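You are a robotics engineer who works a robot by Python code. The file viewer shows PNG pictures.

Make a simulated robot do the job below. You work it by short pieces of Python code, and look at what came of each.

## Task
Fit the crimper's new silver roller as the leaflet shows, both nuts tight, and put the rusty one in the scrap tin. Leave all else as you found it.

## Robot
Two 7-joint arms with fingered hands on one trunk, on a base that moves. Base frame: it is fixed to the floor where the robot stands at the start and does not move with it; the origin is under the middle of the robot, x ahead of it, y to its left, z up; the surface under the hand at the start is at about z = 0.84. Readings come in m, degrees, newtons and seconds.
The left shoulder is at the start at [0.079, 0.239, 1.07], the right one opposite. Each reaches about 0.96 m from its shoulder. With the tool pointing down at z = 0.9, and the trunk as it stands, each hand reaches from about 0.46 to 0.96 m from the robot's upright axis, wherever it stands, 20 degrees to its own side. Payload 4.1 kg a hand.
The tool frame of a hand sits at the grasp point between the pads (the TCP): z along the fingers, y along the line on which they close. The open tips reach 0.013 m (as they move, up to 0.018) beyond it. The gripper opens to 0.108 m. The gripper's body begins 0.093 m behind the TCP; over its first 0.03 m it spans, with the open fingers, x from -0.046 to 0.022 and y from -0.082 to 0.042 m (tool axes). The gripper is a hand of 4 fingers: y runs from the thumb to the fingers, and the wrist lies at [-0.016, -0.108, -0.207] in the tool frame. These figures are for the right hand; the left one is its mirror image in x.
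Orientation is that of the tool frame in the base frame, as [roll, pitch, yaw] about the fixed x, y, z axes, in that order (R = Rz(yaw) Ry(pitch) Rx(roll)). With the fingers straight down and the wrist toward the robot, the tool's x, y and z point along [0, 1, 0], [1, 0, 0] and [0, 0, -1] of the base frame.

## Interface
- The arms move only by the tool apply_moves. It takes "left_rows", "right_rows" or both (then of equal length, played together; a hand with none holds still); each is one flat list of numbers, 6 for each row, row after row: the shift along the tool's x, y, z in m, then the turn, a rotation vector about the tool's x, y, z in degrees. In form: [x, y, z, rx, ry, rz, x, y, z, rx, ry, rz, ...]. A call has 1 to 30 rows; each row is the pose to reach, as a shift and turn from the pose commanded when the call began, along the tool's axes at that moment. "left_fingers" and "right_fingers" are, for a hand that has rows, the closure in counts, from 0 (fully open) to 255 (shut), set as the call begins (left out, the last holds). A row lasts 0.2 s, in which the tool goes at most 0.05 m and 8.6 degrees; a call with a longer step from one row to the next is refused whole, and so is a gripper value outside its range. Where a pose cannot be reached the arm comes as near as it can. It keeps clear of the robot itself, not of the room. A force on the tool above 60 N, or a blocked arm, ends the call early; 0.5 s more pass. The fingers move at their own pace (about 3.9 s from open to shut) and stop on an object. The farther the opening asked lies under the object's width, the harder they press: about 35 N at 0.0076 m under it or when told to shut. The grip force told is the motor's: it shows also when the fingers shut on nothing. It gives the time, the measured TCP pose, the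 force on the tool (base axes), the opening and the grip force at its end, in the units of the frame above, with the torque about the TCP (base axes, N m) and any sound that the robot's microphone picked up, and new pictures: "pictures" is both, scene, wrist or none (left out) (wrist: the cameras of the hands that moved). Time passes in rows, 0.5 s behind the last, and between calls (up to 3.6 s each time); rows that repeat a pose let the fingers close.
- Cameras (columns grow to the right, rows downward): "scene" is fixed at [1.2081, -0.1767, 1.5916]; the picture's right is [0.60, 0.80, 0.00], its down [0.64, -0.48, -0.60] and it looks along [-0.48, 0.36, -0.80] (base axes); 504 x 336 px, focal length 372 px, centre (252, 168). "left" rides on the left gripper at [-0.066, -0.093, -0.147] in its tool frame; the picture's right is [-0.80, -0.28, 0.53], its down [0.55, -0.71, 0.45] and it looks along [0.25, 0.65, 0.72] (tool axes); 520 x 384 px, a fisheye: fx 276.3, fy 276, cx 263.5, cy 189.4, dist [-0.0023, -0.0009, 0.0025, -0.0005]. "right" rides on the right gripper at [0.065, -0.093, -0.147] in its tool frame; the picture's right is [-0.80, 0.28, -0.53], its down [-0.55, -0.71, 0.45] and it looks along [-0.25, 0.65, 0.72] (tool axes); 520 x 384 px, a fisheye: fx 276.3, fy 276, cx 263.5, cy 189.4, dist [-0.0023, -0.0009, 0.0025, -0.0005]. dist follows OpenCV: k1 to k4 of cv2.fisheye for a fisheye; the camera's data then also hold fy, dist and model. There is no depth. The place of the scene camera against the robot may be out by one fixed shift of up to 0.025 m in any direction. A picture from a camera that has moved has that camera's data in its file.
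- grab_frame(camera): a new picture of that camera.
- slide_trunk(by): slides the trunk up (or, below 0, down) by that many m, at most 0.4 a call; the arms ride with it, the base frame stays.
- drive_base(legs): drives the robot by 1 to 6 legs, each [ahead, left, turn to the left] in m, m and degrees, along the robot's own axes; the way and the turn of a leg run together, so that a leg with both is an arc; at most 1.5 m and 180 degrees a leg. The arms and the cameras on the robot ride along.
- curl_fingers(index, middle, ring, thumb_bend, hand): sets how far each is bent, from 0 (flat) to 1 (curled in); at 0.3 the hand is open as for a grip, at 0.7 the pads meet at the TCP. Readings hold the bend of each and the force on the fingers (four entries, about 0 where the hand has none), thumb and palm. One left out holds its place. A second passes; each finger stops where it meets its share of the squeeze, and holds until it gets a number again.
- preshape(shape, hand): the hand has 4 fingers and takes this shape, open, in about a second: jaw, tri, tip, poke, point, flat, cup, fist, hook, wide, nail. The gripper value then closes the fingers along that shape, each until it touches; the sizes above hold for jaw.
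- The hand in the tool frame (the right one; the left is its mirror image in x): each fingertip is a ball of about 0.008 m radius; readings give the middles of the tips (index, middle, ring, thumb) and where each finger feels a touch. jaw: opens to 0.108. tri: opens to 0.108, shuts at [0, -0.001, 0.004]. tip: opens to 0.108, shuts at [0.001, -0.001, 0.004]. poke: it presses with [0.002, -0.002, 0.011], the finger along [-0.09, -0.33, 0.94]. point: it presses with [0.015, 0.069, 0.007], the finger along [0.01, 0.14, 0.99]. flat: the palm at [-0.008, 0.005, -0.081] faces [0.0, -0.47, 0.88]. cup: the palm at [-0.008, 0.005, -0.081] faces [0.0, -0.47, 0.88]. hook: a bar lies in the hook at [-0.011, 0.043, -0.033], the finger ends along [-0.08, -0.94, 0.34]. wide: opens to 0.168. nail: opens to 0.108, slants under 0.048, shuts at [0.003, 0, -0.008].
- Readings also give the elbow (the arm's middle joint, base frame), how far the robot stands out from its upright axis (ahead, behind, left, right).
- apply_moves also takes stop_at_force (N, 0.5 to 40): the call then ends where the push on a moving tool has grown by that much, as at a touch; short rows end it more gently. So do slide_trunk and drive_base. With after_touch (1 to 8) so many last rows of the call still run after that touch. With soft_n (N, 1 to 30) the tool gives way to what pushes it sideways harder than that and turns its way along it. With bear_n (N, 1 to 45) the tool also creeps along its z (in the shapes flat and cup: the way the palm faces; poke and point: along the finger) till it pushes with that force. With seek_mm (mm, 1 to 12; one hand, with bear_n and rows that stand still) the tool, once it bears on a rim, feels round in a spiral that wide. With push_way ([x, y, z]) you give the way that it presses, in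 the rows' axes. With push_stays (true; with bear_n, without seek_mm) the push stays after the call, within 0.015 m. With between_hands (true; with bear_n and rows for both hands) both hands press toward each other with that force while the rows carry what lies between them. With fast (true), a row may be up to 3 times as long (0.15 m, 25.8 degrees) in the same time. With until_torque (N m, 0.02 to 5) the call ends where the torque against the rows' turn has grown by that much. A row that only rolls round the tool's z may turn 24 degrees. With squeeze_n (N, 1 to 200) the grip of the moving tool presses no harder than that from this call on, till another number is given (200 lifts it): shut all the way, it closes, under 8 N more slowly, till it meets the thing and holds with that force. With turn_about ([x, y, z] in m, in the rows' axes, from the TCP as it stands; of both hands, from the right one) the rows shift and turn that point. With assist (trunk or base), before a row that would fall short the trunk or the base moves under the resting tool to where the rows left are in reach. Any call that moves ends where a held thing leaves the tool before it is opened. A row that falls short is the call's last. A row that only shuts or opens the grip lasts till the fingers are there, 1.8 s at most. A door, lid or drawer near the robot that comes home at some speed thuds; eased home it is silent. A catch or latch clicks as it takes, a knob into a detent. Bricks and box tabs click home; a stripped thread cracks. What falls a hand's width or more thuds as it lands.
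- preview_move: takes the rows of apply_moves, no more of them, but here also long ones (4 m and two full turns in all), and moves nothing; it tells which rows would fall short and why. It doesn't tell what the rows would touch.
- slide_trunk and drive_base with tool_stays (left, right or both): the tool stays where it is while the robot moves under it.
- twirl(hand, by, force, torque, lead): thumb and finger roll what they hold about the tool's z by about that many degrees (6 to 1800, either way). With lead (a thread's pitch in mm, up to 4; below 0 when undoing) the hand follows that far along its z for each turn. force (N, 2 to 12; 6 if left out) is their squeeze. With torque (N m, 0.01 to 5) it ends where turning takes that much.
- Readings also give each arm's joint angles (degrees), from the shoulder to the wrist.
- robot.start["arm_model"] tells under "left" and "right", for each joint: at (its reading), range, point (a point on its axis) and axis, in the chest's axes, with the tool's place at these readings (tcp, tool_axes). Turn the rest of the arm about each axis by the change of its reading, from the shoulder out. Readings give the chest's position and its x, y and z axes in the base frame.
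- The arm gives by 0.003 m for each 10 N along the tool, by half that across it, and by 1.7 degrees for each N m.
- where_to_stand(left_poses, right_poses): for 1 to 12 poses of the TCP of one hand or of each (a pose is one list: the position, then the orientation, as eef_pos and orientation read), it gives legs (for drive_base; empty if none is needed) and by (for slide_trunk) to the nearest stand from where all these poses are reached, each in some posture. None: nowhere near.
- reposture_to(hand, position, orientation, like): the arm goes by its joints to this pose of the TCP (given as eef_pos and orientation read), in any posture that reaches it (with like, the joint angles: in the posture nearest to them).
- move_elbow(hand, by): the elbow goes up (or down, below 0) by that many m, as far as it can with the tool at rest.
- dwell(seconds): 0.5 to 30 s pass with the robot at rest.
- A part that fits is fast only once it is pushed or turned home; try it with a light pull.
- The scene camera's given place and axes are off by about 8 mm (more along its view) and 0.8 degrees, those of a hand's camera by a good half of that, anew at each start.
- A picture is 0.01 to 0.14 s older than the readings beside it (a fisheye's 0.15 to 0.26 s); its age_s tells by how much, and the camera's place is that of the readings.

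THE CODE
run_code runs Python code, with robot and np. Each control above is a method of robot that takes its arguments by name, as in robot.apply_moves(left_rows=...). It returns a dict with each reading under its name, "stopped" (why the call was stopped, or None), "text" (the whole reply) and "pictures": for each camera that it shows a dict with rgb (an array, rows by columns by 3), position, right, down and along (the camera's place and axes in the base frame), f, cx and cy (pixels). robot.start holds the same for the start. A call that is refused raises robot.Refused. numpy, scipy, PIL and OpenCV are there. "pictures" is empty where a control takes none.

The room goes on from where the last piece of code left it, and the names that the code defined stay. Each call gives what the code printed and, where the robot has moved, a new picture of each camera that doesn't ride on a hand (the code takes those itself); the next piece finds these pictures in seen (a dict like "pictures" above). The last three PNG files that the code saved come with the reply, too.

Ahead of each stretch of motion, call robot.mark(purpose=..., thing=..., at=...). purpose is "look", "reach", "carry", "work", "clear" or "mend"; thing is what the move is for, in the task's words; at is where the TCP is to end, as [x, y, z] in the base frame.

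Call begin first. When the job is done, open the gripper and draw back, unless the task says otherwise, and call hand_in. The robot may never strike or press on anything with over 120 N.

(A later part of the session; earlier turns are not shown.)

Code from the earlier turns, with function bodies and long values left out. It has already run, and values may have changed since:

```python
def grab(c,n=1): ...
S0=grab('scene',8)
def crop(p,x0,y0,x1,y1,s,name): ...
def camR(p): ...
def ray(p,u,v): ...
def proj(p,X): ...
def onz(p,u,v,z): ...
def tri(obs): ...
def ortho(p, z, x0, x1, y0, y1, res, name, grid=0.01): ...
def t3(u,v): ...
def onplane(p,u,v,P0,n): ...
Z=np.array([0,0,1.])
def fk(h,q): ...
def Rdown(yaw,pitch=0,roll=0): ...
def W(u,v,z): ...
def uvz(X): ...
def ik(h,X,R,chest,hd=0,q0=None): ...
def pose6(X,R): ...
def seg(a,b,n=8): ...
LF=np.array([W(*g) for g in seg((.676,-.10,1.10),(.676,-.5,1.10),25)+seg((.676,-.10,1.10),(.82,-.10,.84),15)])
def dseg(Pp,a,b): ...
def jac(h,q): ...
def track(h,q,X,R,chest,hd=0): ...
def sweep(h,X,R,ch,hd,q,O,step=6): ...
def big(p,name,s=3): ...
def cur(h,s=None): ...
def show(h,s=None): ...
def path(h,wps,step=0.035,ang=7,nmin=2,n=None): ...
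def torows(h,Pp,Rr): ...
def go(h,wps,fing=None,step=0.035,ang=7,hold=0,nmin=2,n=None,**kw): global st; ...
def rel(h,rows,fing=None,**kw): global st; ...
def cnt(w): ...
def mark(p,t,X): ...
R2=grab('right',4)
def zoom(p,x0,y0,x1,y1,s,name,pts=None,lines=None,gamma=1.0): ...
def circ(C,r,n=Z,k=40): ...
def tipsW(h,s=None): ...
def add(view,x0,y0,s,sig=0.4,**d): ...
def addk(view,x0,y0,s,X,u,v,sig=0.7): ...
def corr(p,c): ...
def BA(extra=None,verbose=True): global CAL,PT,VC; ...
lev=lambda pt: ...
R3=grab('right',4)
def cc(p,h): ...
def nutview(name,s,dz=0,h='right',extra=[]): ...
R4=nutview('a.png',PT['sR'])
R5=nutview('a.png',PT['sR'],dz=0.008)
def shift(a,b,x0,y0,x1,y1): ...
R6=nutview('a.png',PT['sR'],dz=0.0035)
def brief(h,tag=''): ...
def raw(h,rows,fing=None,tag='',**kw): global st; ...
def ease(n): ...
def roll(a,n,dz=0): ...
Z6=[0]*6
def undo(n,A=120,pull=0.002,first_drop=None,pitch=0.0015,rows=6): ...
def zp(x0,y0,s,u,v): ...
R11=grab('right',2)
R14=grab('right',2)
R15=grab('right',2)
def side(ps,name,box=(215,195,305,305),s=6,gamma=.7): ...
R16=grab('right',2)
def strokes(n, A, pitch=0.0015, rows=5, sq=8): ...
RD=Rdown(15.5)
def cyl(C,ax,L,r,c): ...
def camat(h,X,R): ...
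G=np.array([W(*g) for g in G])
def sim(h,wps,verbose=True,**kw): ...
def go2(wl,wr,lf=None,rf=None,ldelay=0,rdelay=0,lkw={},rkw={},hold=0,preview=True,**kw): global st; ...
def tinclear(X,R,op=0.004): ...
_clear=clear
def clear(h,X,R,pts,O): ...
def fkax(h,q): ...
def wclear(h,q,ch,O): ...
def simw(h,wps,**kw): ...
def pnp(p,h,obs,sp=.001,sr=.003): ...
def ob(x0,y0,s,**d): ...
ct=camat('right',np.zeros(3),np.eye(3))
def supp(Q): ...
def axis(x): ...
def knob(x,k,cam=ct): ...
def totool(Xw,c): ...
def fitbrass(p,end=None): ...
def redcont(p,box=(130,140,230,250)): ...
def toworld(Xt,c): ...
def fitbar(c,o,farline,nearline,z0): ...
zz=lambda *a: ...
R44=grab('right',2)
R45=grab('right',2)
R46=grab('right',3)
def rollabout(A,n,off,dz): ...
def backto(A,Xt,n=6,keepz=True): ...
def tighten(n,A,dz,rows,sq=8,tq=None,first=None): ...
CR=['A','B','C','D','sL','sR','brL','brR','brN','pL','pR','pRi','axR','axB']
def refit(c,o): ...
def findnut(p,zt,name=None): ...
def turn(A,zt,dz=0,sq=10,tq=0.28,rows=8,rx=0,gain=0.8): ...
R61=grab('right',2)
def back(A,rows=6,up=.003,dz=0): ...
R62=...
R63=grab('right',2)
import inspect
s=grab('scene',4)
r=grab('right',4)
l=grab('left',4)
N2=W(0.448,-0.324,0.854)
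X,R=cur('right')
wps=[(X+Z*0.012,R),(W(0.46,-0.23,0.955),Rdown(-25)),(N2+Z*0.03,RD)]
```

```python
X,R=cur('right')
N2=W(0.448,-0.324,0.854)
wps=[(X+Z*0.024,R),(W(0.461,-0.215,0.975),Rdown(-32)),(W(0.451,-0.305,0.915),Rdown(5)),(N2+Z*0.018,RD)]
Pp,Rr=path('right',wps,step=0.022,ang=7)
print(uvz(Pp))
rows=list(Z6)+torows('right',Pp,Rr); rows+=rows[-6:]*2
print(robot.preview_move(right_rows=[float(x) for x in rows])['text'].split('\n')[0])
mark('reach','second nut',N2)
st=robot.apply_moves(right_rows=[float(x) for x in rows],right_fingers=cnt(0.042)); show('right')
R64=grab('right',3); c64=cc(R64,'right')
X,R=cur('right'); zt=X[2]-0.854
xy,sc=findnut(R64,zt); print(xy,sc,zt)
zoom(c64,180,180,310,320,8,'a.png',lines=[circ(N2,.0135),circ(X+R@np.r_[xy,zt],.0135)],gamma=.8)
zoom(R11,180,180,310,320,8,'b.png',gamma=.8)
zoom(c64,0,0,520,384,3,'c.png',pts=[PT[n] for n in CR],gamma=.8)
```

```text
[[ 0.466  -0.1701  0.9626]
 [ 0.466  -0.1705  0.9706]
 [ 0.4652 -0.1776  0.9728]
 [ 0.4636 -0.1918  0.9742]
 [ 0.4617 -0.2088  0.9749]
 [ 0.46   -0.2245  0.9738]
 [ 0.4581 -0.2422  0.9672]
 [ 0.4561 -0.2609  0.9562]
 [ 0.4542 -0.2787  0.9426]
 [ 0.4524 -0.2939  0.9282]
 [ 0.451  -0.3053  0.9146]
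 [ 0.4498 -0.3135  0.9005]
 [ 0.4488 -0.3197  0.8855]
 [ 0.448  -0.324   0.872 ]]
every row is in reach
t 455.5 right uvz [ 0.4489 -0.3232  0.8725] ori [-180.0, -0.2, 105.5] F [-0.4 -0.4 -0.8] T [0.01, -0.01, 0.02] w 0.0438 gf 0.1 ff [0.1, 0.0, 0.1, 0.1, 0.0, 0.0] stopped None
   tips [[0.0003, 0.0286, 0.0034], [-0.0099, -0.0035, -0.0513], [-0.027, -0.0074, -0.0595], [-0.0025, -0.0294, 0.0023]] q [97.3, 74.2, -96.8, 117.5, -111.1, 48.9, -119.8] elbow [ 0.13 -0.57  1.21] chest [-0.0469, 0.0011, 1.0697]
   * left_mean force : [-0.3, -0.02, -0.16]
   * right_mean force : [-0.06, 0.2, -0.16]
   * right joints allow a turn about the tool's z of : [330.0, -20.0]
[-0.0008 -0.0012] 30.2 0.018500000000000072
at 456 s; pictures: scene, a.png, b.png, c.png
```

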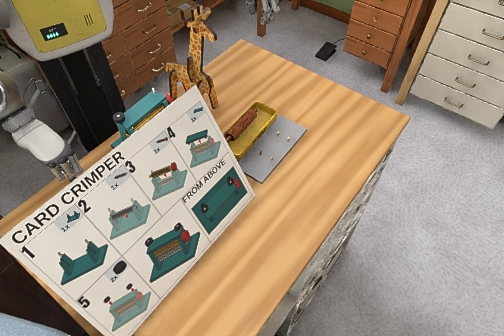

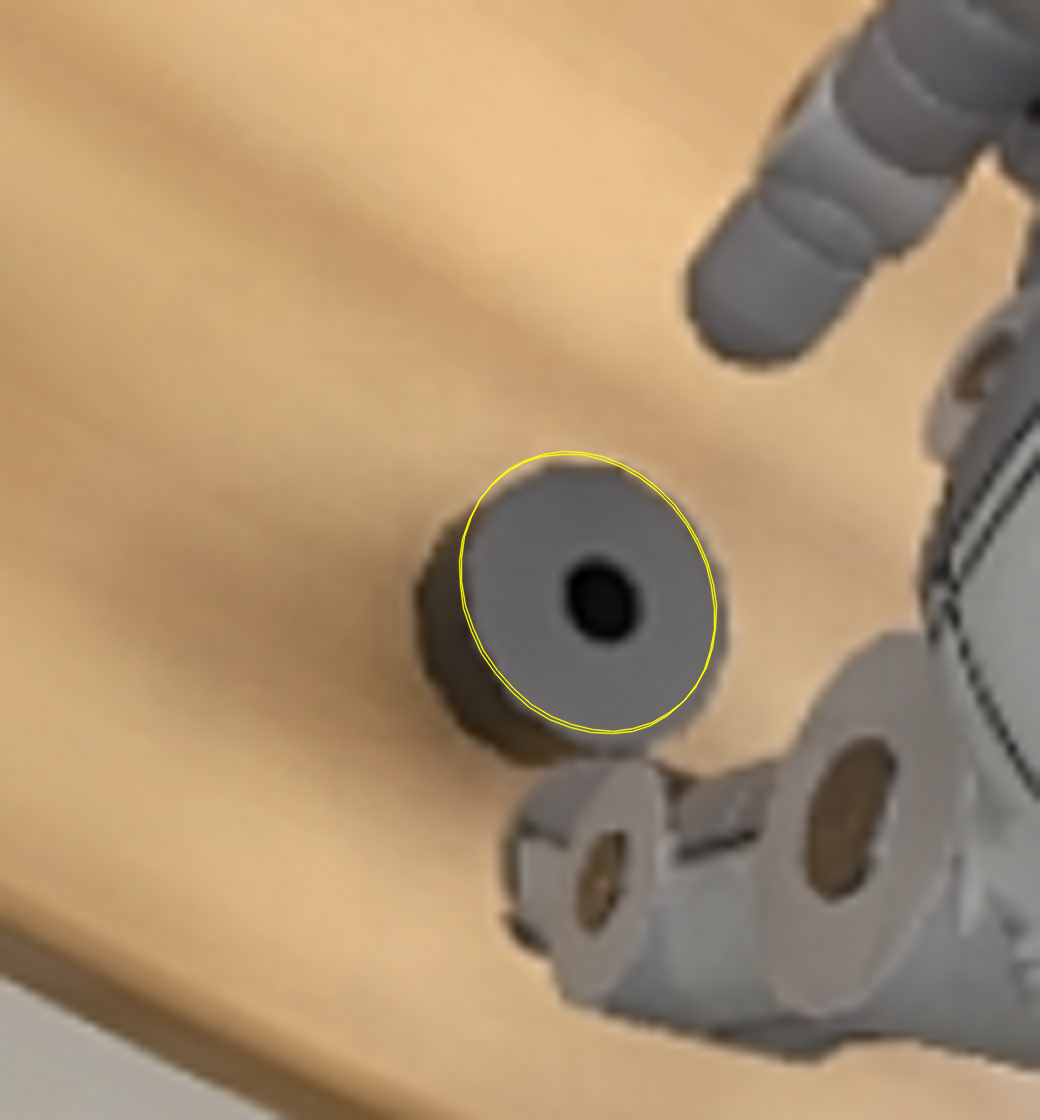

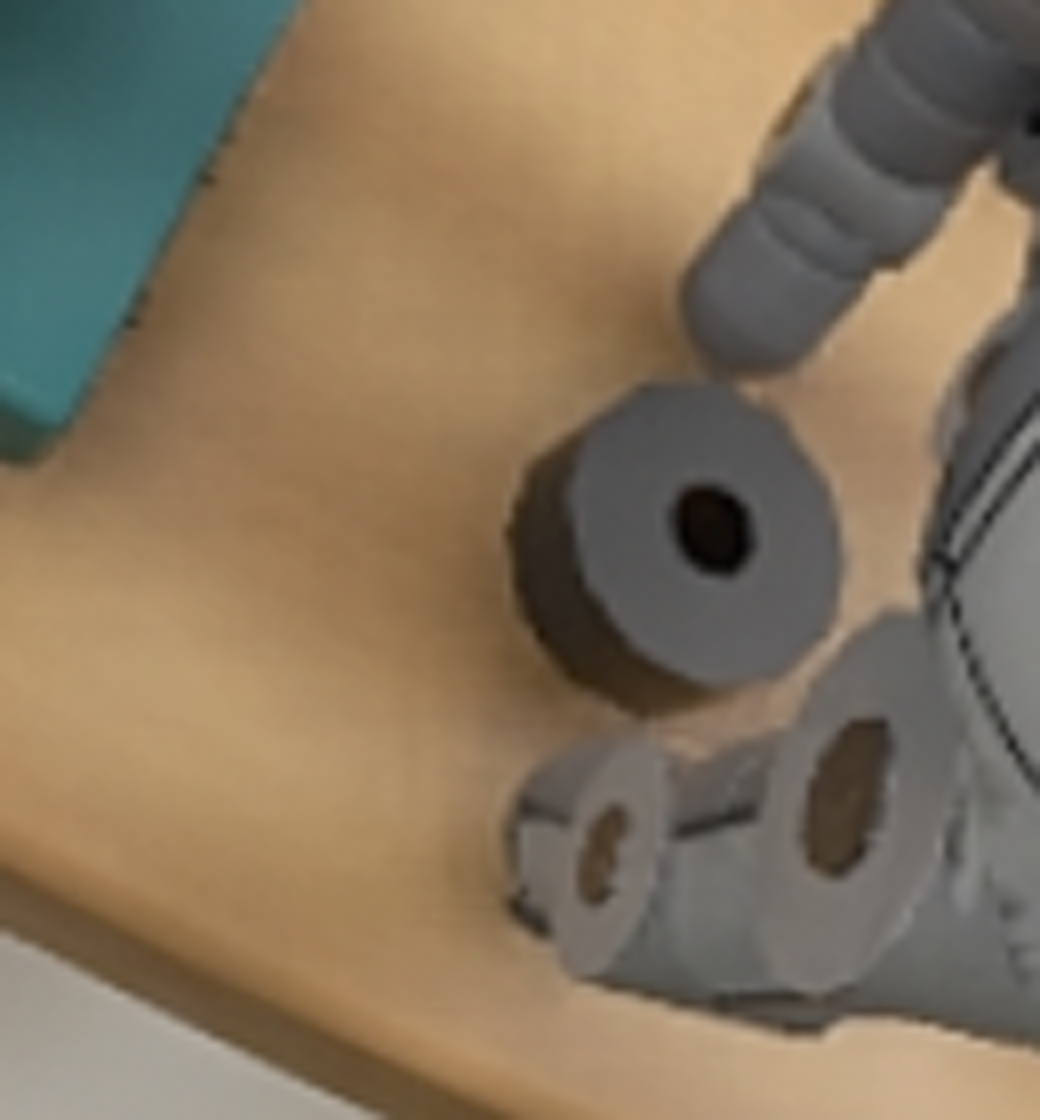

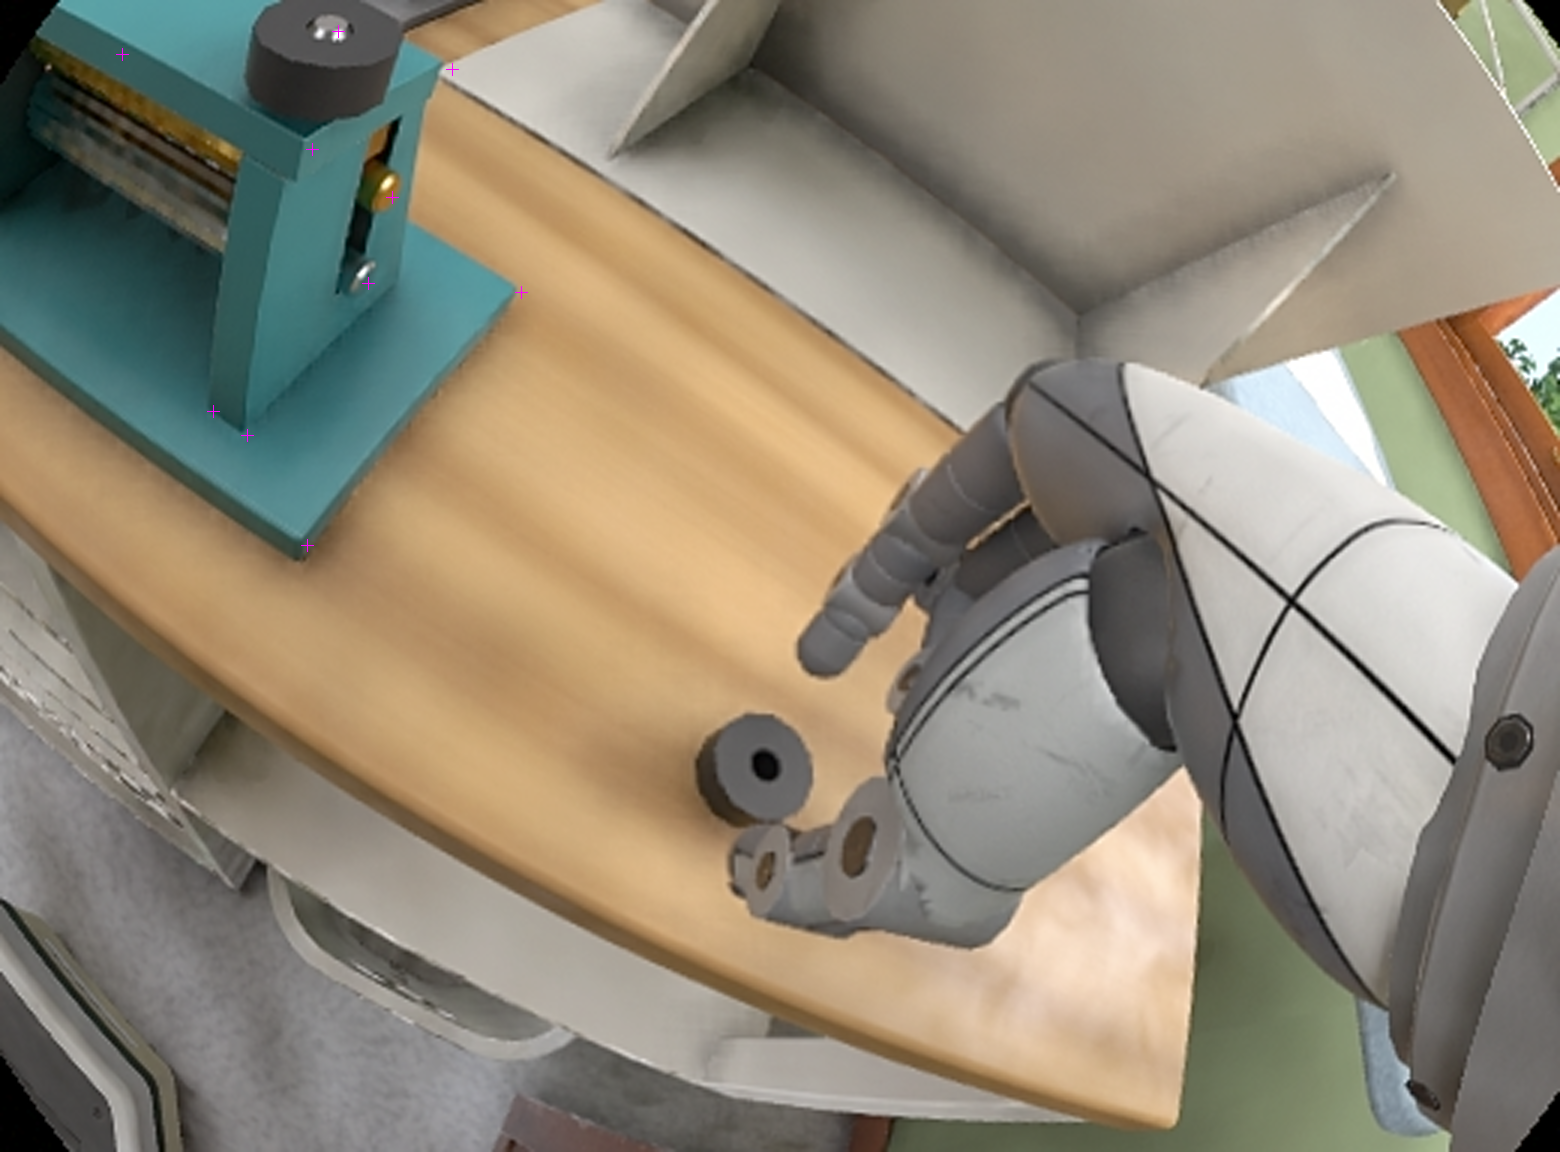

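```python
def hole(p,u0,v0,r=9):
    g=p['rgb'].astype(float).mean(2); y,x=np.mgrid[0:g.shape[0],0:g.shape[1]]
    m=np.hypot(x-u0,y-v0)<r; hi=np.percentile(g[m],80); lo=g[m].min(); w=np.clip((hi-8-g)/(hi-8-lo-10),0,1)*m
    return (w*x).sum()/w.sum(),(w*y).sum()/w.sum()
h64=hole(R64,*zp(180,180,8,602,600)); h11=hole(R11,*zp(180,180,8,713,530)); print(h64,h11)
for dz in (-.002,-.001,0,.001):
    print(dz,onz(ct,*h11,0+dz),onz(ct,*h64,zt+dz))
side([R14,R15,R16],'a.png',box=(205,195,305,305))
side([R44,R45,R46],'b.png',box=(205,195,305,305))
zoom(c64,0,0,190,200,8,'c.png',pts=[PT[n] for n in CR],gamma=.8)
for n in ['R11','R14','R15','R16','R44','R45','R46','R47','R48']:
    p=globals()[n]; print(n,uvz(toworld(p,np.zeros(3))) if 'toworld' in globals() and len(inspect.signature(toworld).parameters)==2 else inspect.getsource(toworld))
```

```text
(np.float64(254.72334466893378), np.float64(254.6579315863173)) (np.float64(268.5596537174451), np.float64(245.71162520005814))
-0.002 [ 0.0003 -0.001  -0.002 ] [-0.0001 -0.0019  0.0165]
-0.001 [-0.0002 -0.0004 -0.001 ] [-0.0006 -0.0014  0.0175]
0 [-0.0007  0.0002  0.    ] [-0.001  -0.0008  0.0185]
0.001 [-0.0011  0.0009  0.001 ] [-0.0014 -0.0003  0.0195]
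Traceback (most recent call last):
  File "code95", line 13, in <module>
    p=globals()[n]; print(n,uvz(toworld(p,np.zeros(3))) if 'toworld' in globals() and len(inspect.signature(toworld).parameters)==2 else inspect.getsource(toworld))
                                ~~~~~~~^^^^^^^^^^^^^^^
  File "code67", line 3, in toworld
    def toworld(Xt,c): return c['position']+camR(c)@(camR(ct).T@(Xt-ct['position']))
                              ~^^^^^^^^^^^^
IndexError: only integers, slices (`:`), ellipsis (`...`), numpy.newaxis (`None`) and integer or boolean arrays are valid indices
at 456 s; pictures: a.png, b.png, c.png
```

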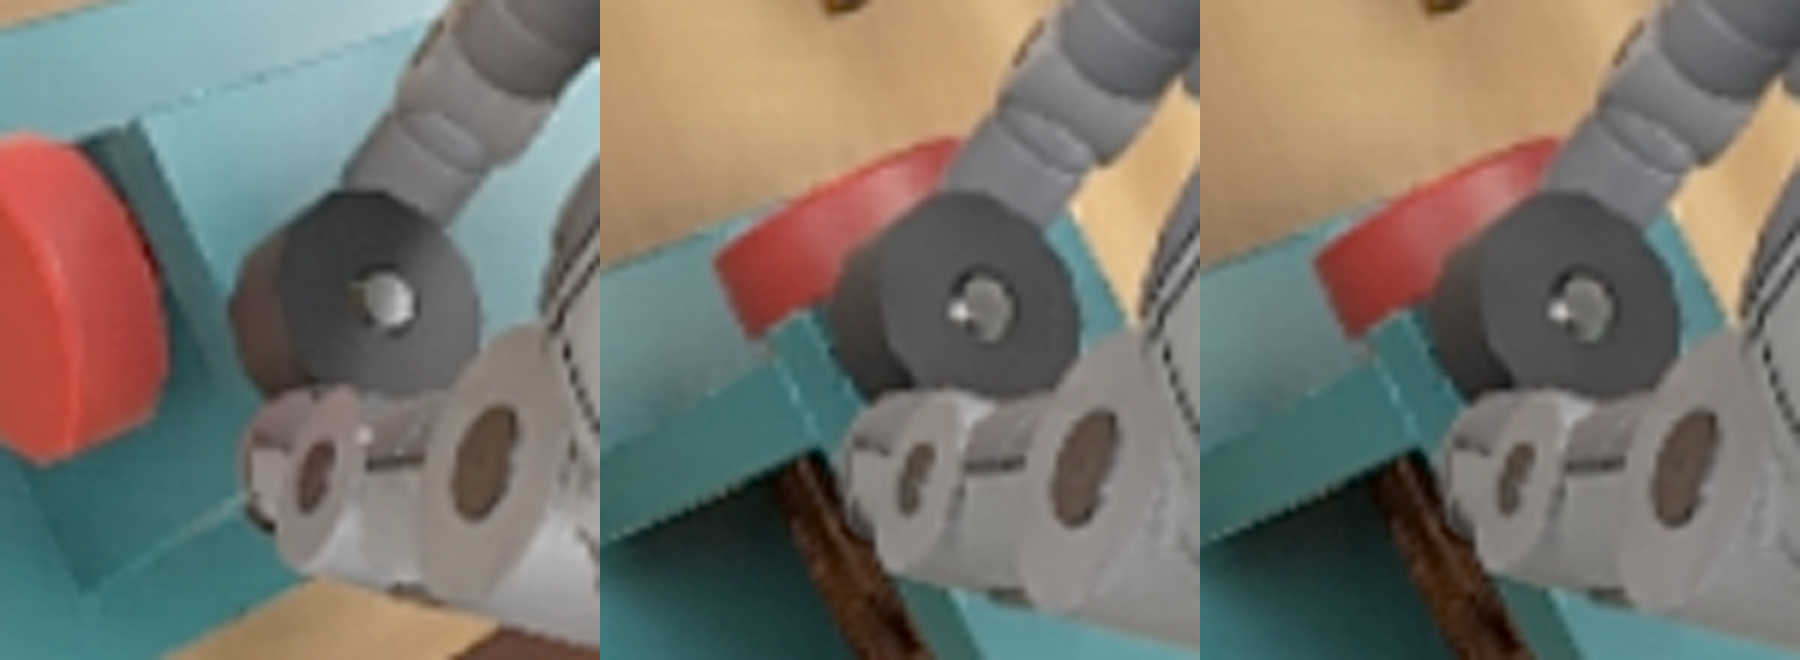

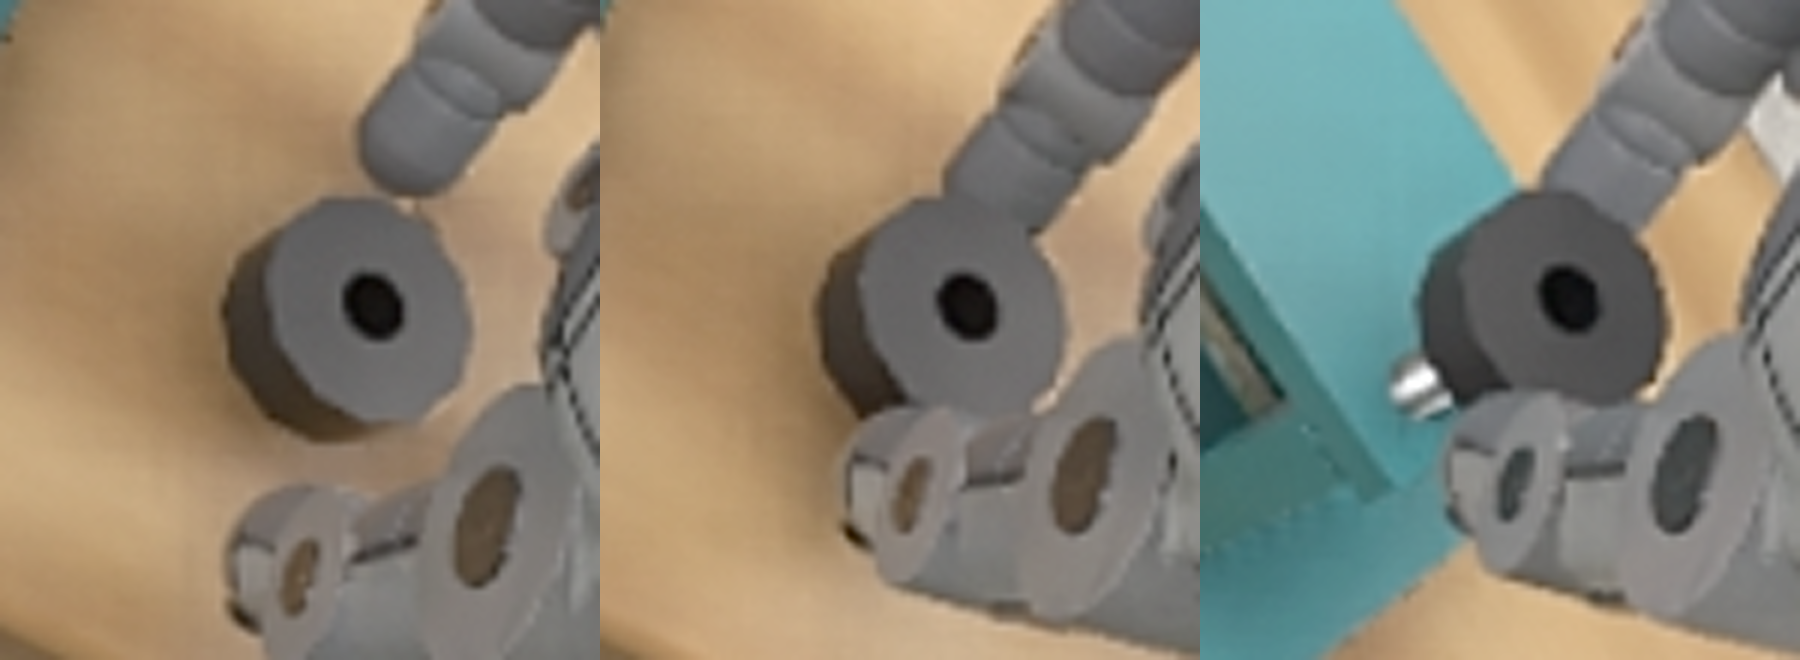

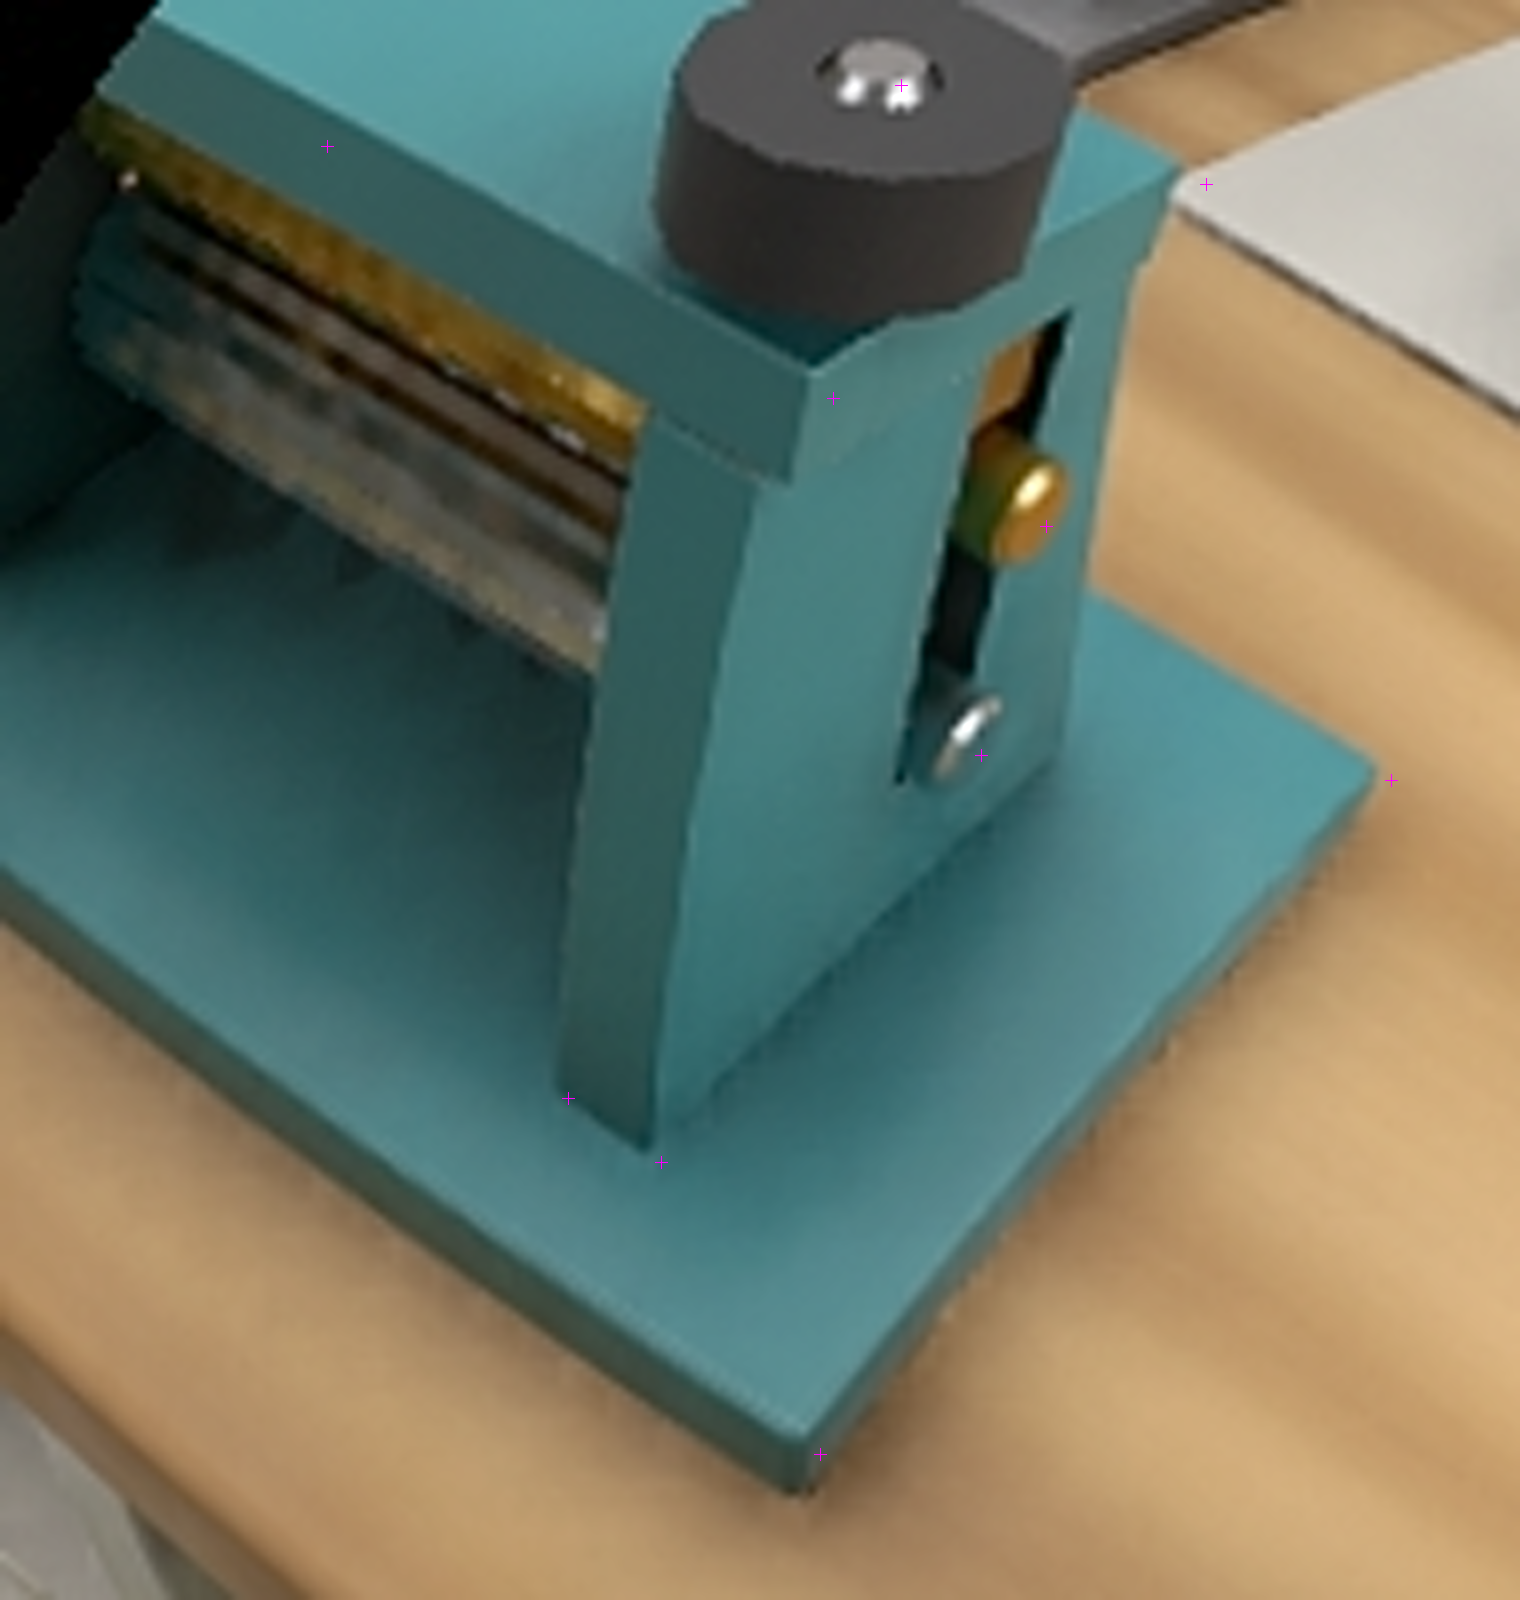

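```python
o=ob(0,0,8,sR=(883,58),brN=(812,368),brR=(1178,164),B=(1376,765),C=(805,1438),pR=(650,1150),pRi=(558,1085),SC=(1168,192))
c64r=refit(c64,o)
zoom(c64r,0,0,520,384,3,'c.png',pts=[PT[n] for n in PT],gamma=.8)
for n in ['R11','R14','R15','R16','R17','R18','R19','R20','R44','R45','R46','R47','R48']:
    p=cc(globals()[n],'right'); Xt=toworld(np.zeros(3),p); y=toworld(np.array([0,1.,0]),p)-Xt; print(n,uvz(Xt),round(np.degrees(np.arctan2(y[1],y[0])),1))
q=np.array(st['right_joint angles']); ch=np.array(st['chest position'])
SL=PT['sL'].copy(); SL[2]=0.947
Pp,Rr=path('right',[(W(.448,-.30,.98),RD),(SL+Z*.03,Rdown(50)),(SL,Rdown(50))])
for X_,R_ in zip(Pp,Rr): q,pts=track('right',q,X_,R_,ch)
for yaw in [50,55,60,65,70,60,50,40,30,20,10,0,-10,-20,-25,-30,-35,-40,-45,-50]:
    q,pts=track('right',q,SL,Rdown(yaw),ch); print(yaw,q.round(0),clear('right',SL,Rdown(yaw),pts,G).round(3),round(wclear('right',q,ch,G),3))
```

```text
crimper shift [0.0003 0.0185 0.    ] yaw 3.069680677815383 rms 0.8495114490689388
sR [ 0.4643 -0.167   0.9477] sL [ 0.4578 -0.0473  0.9477]
R11 [ 0.4486 -0.2689  0.8538] 15.3
R14 [ 0.4606 -0.0632  0.9464] -35.2
R15 [ 0.4603 -0.0652  0.9468] 55.2
R16 [ 0.4603 -0.0652  0.9468] 55.2
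R17 [ 0.4602 -0.0647  0.9477] 54.8
R18 [ 0.4592 -0.0652  0.9555] 54.8
R19 [ 0.4484 -0.3245  0.8541] 15.5
R20 [ 0.4478 -0.3256  0.854 ] 15.5
R44 [ 0.4465 -0.2705  0.857 ] 15.5
R45 [ 0.4469 -0.2713  0.855 ] 15.4
R46 [ 0.4601 -0.1849  0.9694] 44.8
R47 [ 0.4613 -0.1855  0.9523] 44.7
R48 [ 0.4594 -0.1839  0.9514] -75.0
50 [ 107.   44.  -88.  108.  -95.   48. -136.] [0.446 0.345 0.162 0.07  0.152 0.03  0.049 0.009] 0.145
55 [ 105.   45.  -87.  107.  -92.   46. -145.] [0.446 0.349 0.16  0.069 0.157 0.028 0.051 0.014] 0.147
60 [ 104.   45.  -86.  106.  -88.   45. -154.] [0.446 0.353 0.158 0.068 0.162 0.027 0.052 0.018] 0.149
65 [ 102.   45.  -85.  104.  -84.   45. -162.] [0.446 0.355 0.155 0.067 0.167 0.025 0.053 0.022] 0.151
70 [ 100.   45.  -84.  103.  -80.   45. -171.] [0.445 0.357 0.152 0.066 0.167 0.024 0.054 0.026] 0.153
60 [ 104.   45.  -87.  106.  -87.   44. -154.] [0.447 0.353 0.158 0.068 0.162 0.027 0.052 0.018] 0.149
50 [ 109.   44.  -90.  108.  -94.   46. -136.] [0.447 0.345 0.162 0.07  0.152 0.03  0.049 0.009] 0.145
40 [ 112.   42.  -92.  109.  -99.   50. -120.] [ 0.444  0.335  0.165  0.071  0.142  0.034  0.046 -0.   ] 0.141
30 [ 115.   40.  -93.  110. -102.   55. -107.] [ 0.432  0.322  0.165  0.072  0.134  0.037  0.043 -0.01 ] 0.138
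20 [ 117.   38.  -93.  110. -103.   61.  -95.] [ 0.417  0.308  0.165  0.072  0.126  0.04   0.04  -0.006] 0.134
10 [ 119.   35.  -94.  109. -102.   67.  -86.] [0.401 0.293 0.162 0.071 0.118 0.043 0.037 0.003] 0.129
0 [ 120.   32.  -94.  107. -100.   72.  -77.] [0.385 0.278 0.157 0.07  0.112 0.044 0.033 0.013] 0.124
-10 [121.  29. -95. 104. -97.  78. -69.] [0.37  0.263 0.148 0.069 0.099 0.046 0.03  0.021] 0.116
-20 [122.  26. -96. 101. -94.  82. -62.] [0.354 0.248 0.137 0.066 0.084 0.047 0.027 0.023] 0.108
-25 [122.  25. -96.  99. -92.  84. -59.] [0.347 0.241 0.131 0.065 0.076 0.047 0.025 0.022] 0.101
-30 [122.  24. -97.  97. -90.  86. -55.] [0.34  0.234 0.125 0.064 0.067 0.048 0.024 0.021] 0.094
-35 [122.  23. -97.  95. -88.  88. -52.] [0.333 0.228 0.118 0.062 0.059 0.048 0.023 0.021] 0.086
-40 [122.  22. -97.  93. -86.  90. -49.] [0.326 0.221 0.112 0.061 0.05  0.048 0.021 0.022] 0.079
-45 [122.  21. -98.  91. -84.  92. -46.] [0.32  0.214 0.105 0.059 0.041 0.047 0.021 0.025] 0.071
-50 [122.  20. -98.  89. -82.  94. -43.] [0.314 0.208 0.098 0.058 0.033 0.047 0.02  0.028] 0.062
at 456 s; pictures: c.png
```

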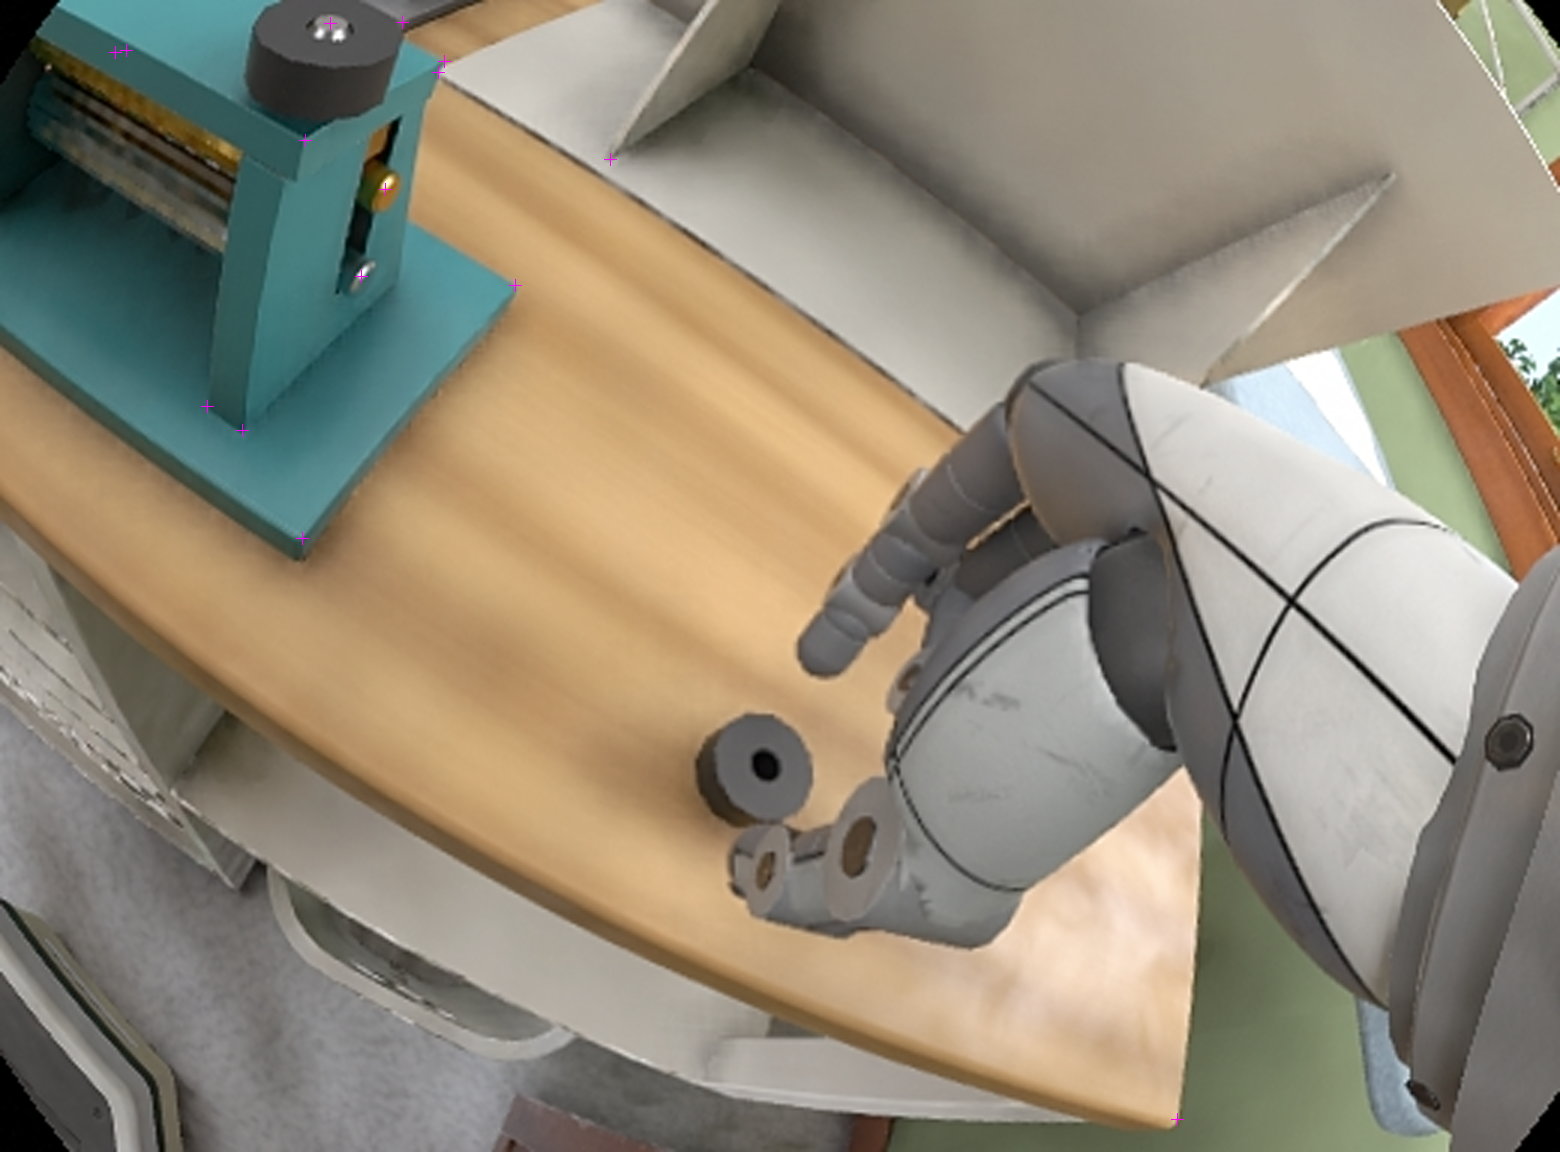

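```python
X,R=cur('right')
T_=X+R@np.array([-0.0012,-0.0002,0]); T_[2]=0.8548
mark('reach','second nut',T_)
go('right',[(T_,RD)],n=3,hold=1)
if not st['stopped'] and np.linalg.norm(st['right_wrist_force'])<4:
    raw('right',[Z6]*3,fing=255,squeeze_n=8,tag='grip')
R65=grab('right',3)
side([R45,R65],'a.png',box=(205,195,305,305),s=8)
print(findnut(R65,0.001),findnut(R45,0.001),st['right_fingertips'])
```

```text
t 456.5 right uvz [ 0.4482 -0.3246  0.8554] ori [-179.9, -0.2, 105.4] F [ 1.4 -0.7 -1.1] T [-0.03, 0.04, -0.01] w 0.0438 gf 0.0 ff [0.0, 0.1, 0.0, 0.1, 0.0, 0.0] stopped None
   tips [[0.0003, 0.0286, 0.0034], [-0.0099, -0.0035, -0.0513], [-0.027, -0.0074, -0.0595], [-0.0025, -0.0294, 0.0023]] q [95.3, 73.4, -97.0, 117.5, -114.0, 48.1, -118.0] elbow [ 0.14 -0.57  1.2 ] chest [-0.0467, 0.0011, 1.0697]
   * right joints allow a turn about the tool's z of : [320.0, -20.0]
grip t 458.8 [ 0.4483 -0.3246  0.8555] ori [-179.9, -0.2, 105.4] F [0.  0.1 0.2] Tz 0.01 w 0.0252 ff 7.2 7.1 touch [[0.0013, 0.0132, 0.0035], [-0.001, -0.0143, 0.0026]]  []
(array([0.0004, 0.    ]), np.float64(18.4)) (array([ 0.001 , -0.0002]), np.float64(20.0)) [[0.0016, 0.019, 0.0037], [-0.0089, -0.0027, -0.062], [-0.0267, -0.0049, -0.0698], [-0.0014, -0.0203, 0.0037]]
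at 459 s; pictures: scene, a.png
```

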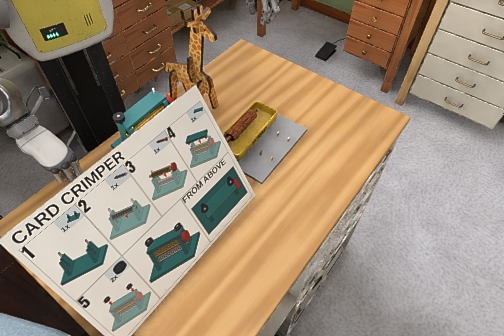

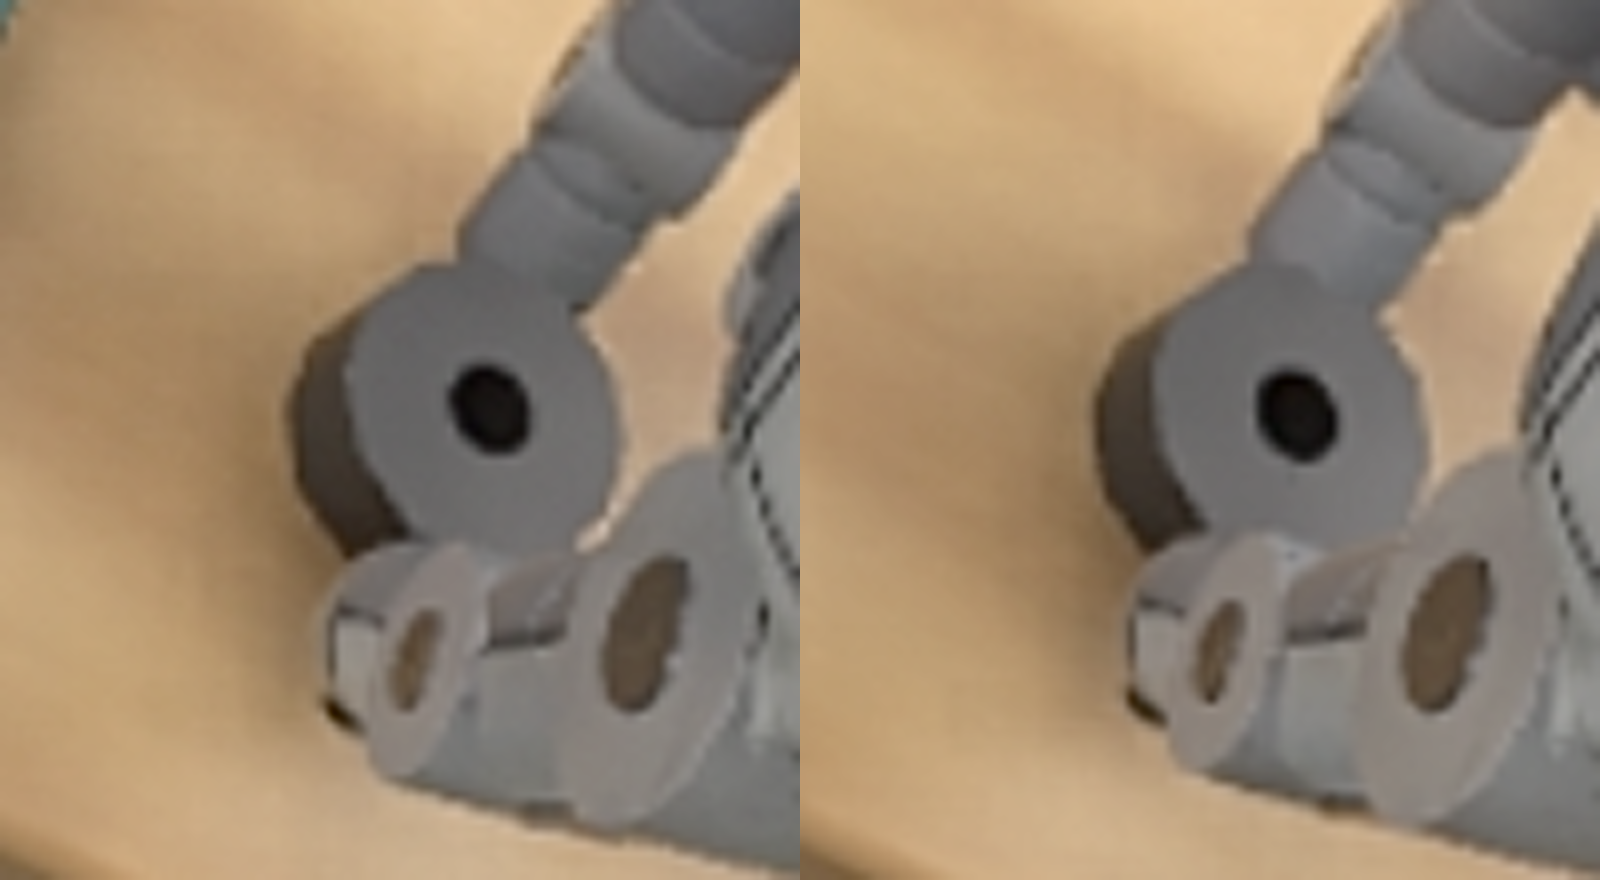

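```python
X,R=cur('right'); x0=uvz(X); sl=uvz(PT['sL'])
H=W(sl[0],sl[1],0.9694); RS=Rdown(55)
wps=[(W(x0[0],x0[1]+.002,.895),RD),(W(.45,-.275,.965),Rdown(24)),(W(.453,-.18,.985),Rdown(38)),(W(.457,-.08,.981),Rdown(52)),(H,RS)]
Pp,Rr=path('right',wps,step=0.028); print(uvz(Pp))
q=np.array(st['right_joint angles']); ch=np.array(st['chest position']); m=[]
for X_,R_ in zip(Pp,Rr):
    q,pts=track('right',q,X_,R_,ch); m.append(min(_clear('right',X_,R_,pts,G).min(),wclear('right',q,ch,G),_clear('right',X_,R_,pts,LF).min()))
print(np.round(m,3),q)
pv=robot.preview_move(right_rows=torows('right',Pp,Rr))['text']; print(pv.split('\n')[0])
if min(m)>0.02 and pv.startswith('every row'):
    mark('carry','second nut',W(sl[0],sl[1],0.952))
    go('right',wps,step=0.028,hold=2)
    R66=grab('right',4); c66=cc(R66,'right')
    side([R46,R66],'a.png',box=(205,195,305,305),s=8)
    zoom(c66,0,0,520,384,3,'c.png',pts=[PT[n] for n in PT],gamma=.8)
```

```text
[[ 0.4483 -0.3241  0.8732]
 [ 0.4483 -0.3228  0.8926]
 [ 0.4484 -0.3176  0.9141]
 [ 0.4489 -0.3043  0.9377]
 [ 0.4496 -0.2858  0.958 ]
 [ 0.4503 -0.2655  0.969 ]
 [ 0.4511 -0.2397  0.977 ]
 [ 0.452  -0.2105  0.9827]
 [ 0.4529 -0.1816  0.985 ]
 [ 0.454  -0.1547  0.9848]
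 [ 0.4551 -0.1285  0.984 ]
 [ 0.4562 -0.1041  0.9827]
 [ 0.4569 -0.0821  0.9812]
 [ 0.4575 -0.0632  0.9765]
 [ 0.4578 -0.0473  0.9694]]
[0.205 0.195 0.184 0.174 0.167 0.163 0.16  0.158 0.157 0.137 0.11  0.086 0.064 0.046 0.031] [ 107.2936   45.4868  -86.8083  105.9703  -88.2536   46.9522 -146.7885]
every row is in reach
t 462.4 right uvz [ 0.4569 -0.0455  0.9675] ori [-180.0, 0.3, 145.1] F [ 0.9  0.6 -1.3] T [0.0, -0.02, 0.0] w 0.0249 gf 8.1 ff [7.2, 0.0, 0.1, 0.1, 7.2, 0.0] stopped None
   tips [[0.0016, 0.019, 0.0037], [-0.0091, -0.0028, -0.0626], [-0.0269, -0.0043, -0.0711], [-0.0014, -0.0203, 0.0037]] q [108.3, 45.8, -87.2, 107.3, -89.0, 46.7, -145.3] elbow [ 0.27 -0.43  1.25] chest [-0.0452, 0.001, 1.0692]
   * left_mean force : [-0.12, -0.14, 0.25]
   * right_mean force : [-0.34, 0.02, -0.07]
   * right_touch : [[0.0009, 0.0132, 0.004], None, None, [-0.0008, -0.0138, 0.0041]]
   * right joints allow a turn about the tool's z of : [360.0, -10.0]
at 462 s; pictures: scene, a.png, c.png
```

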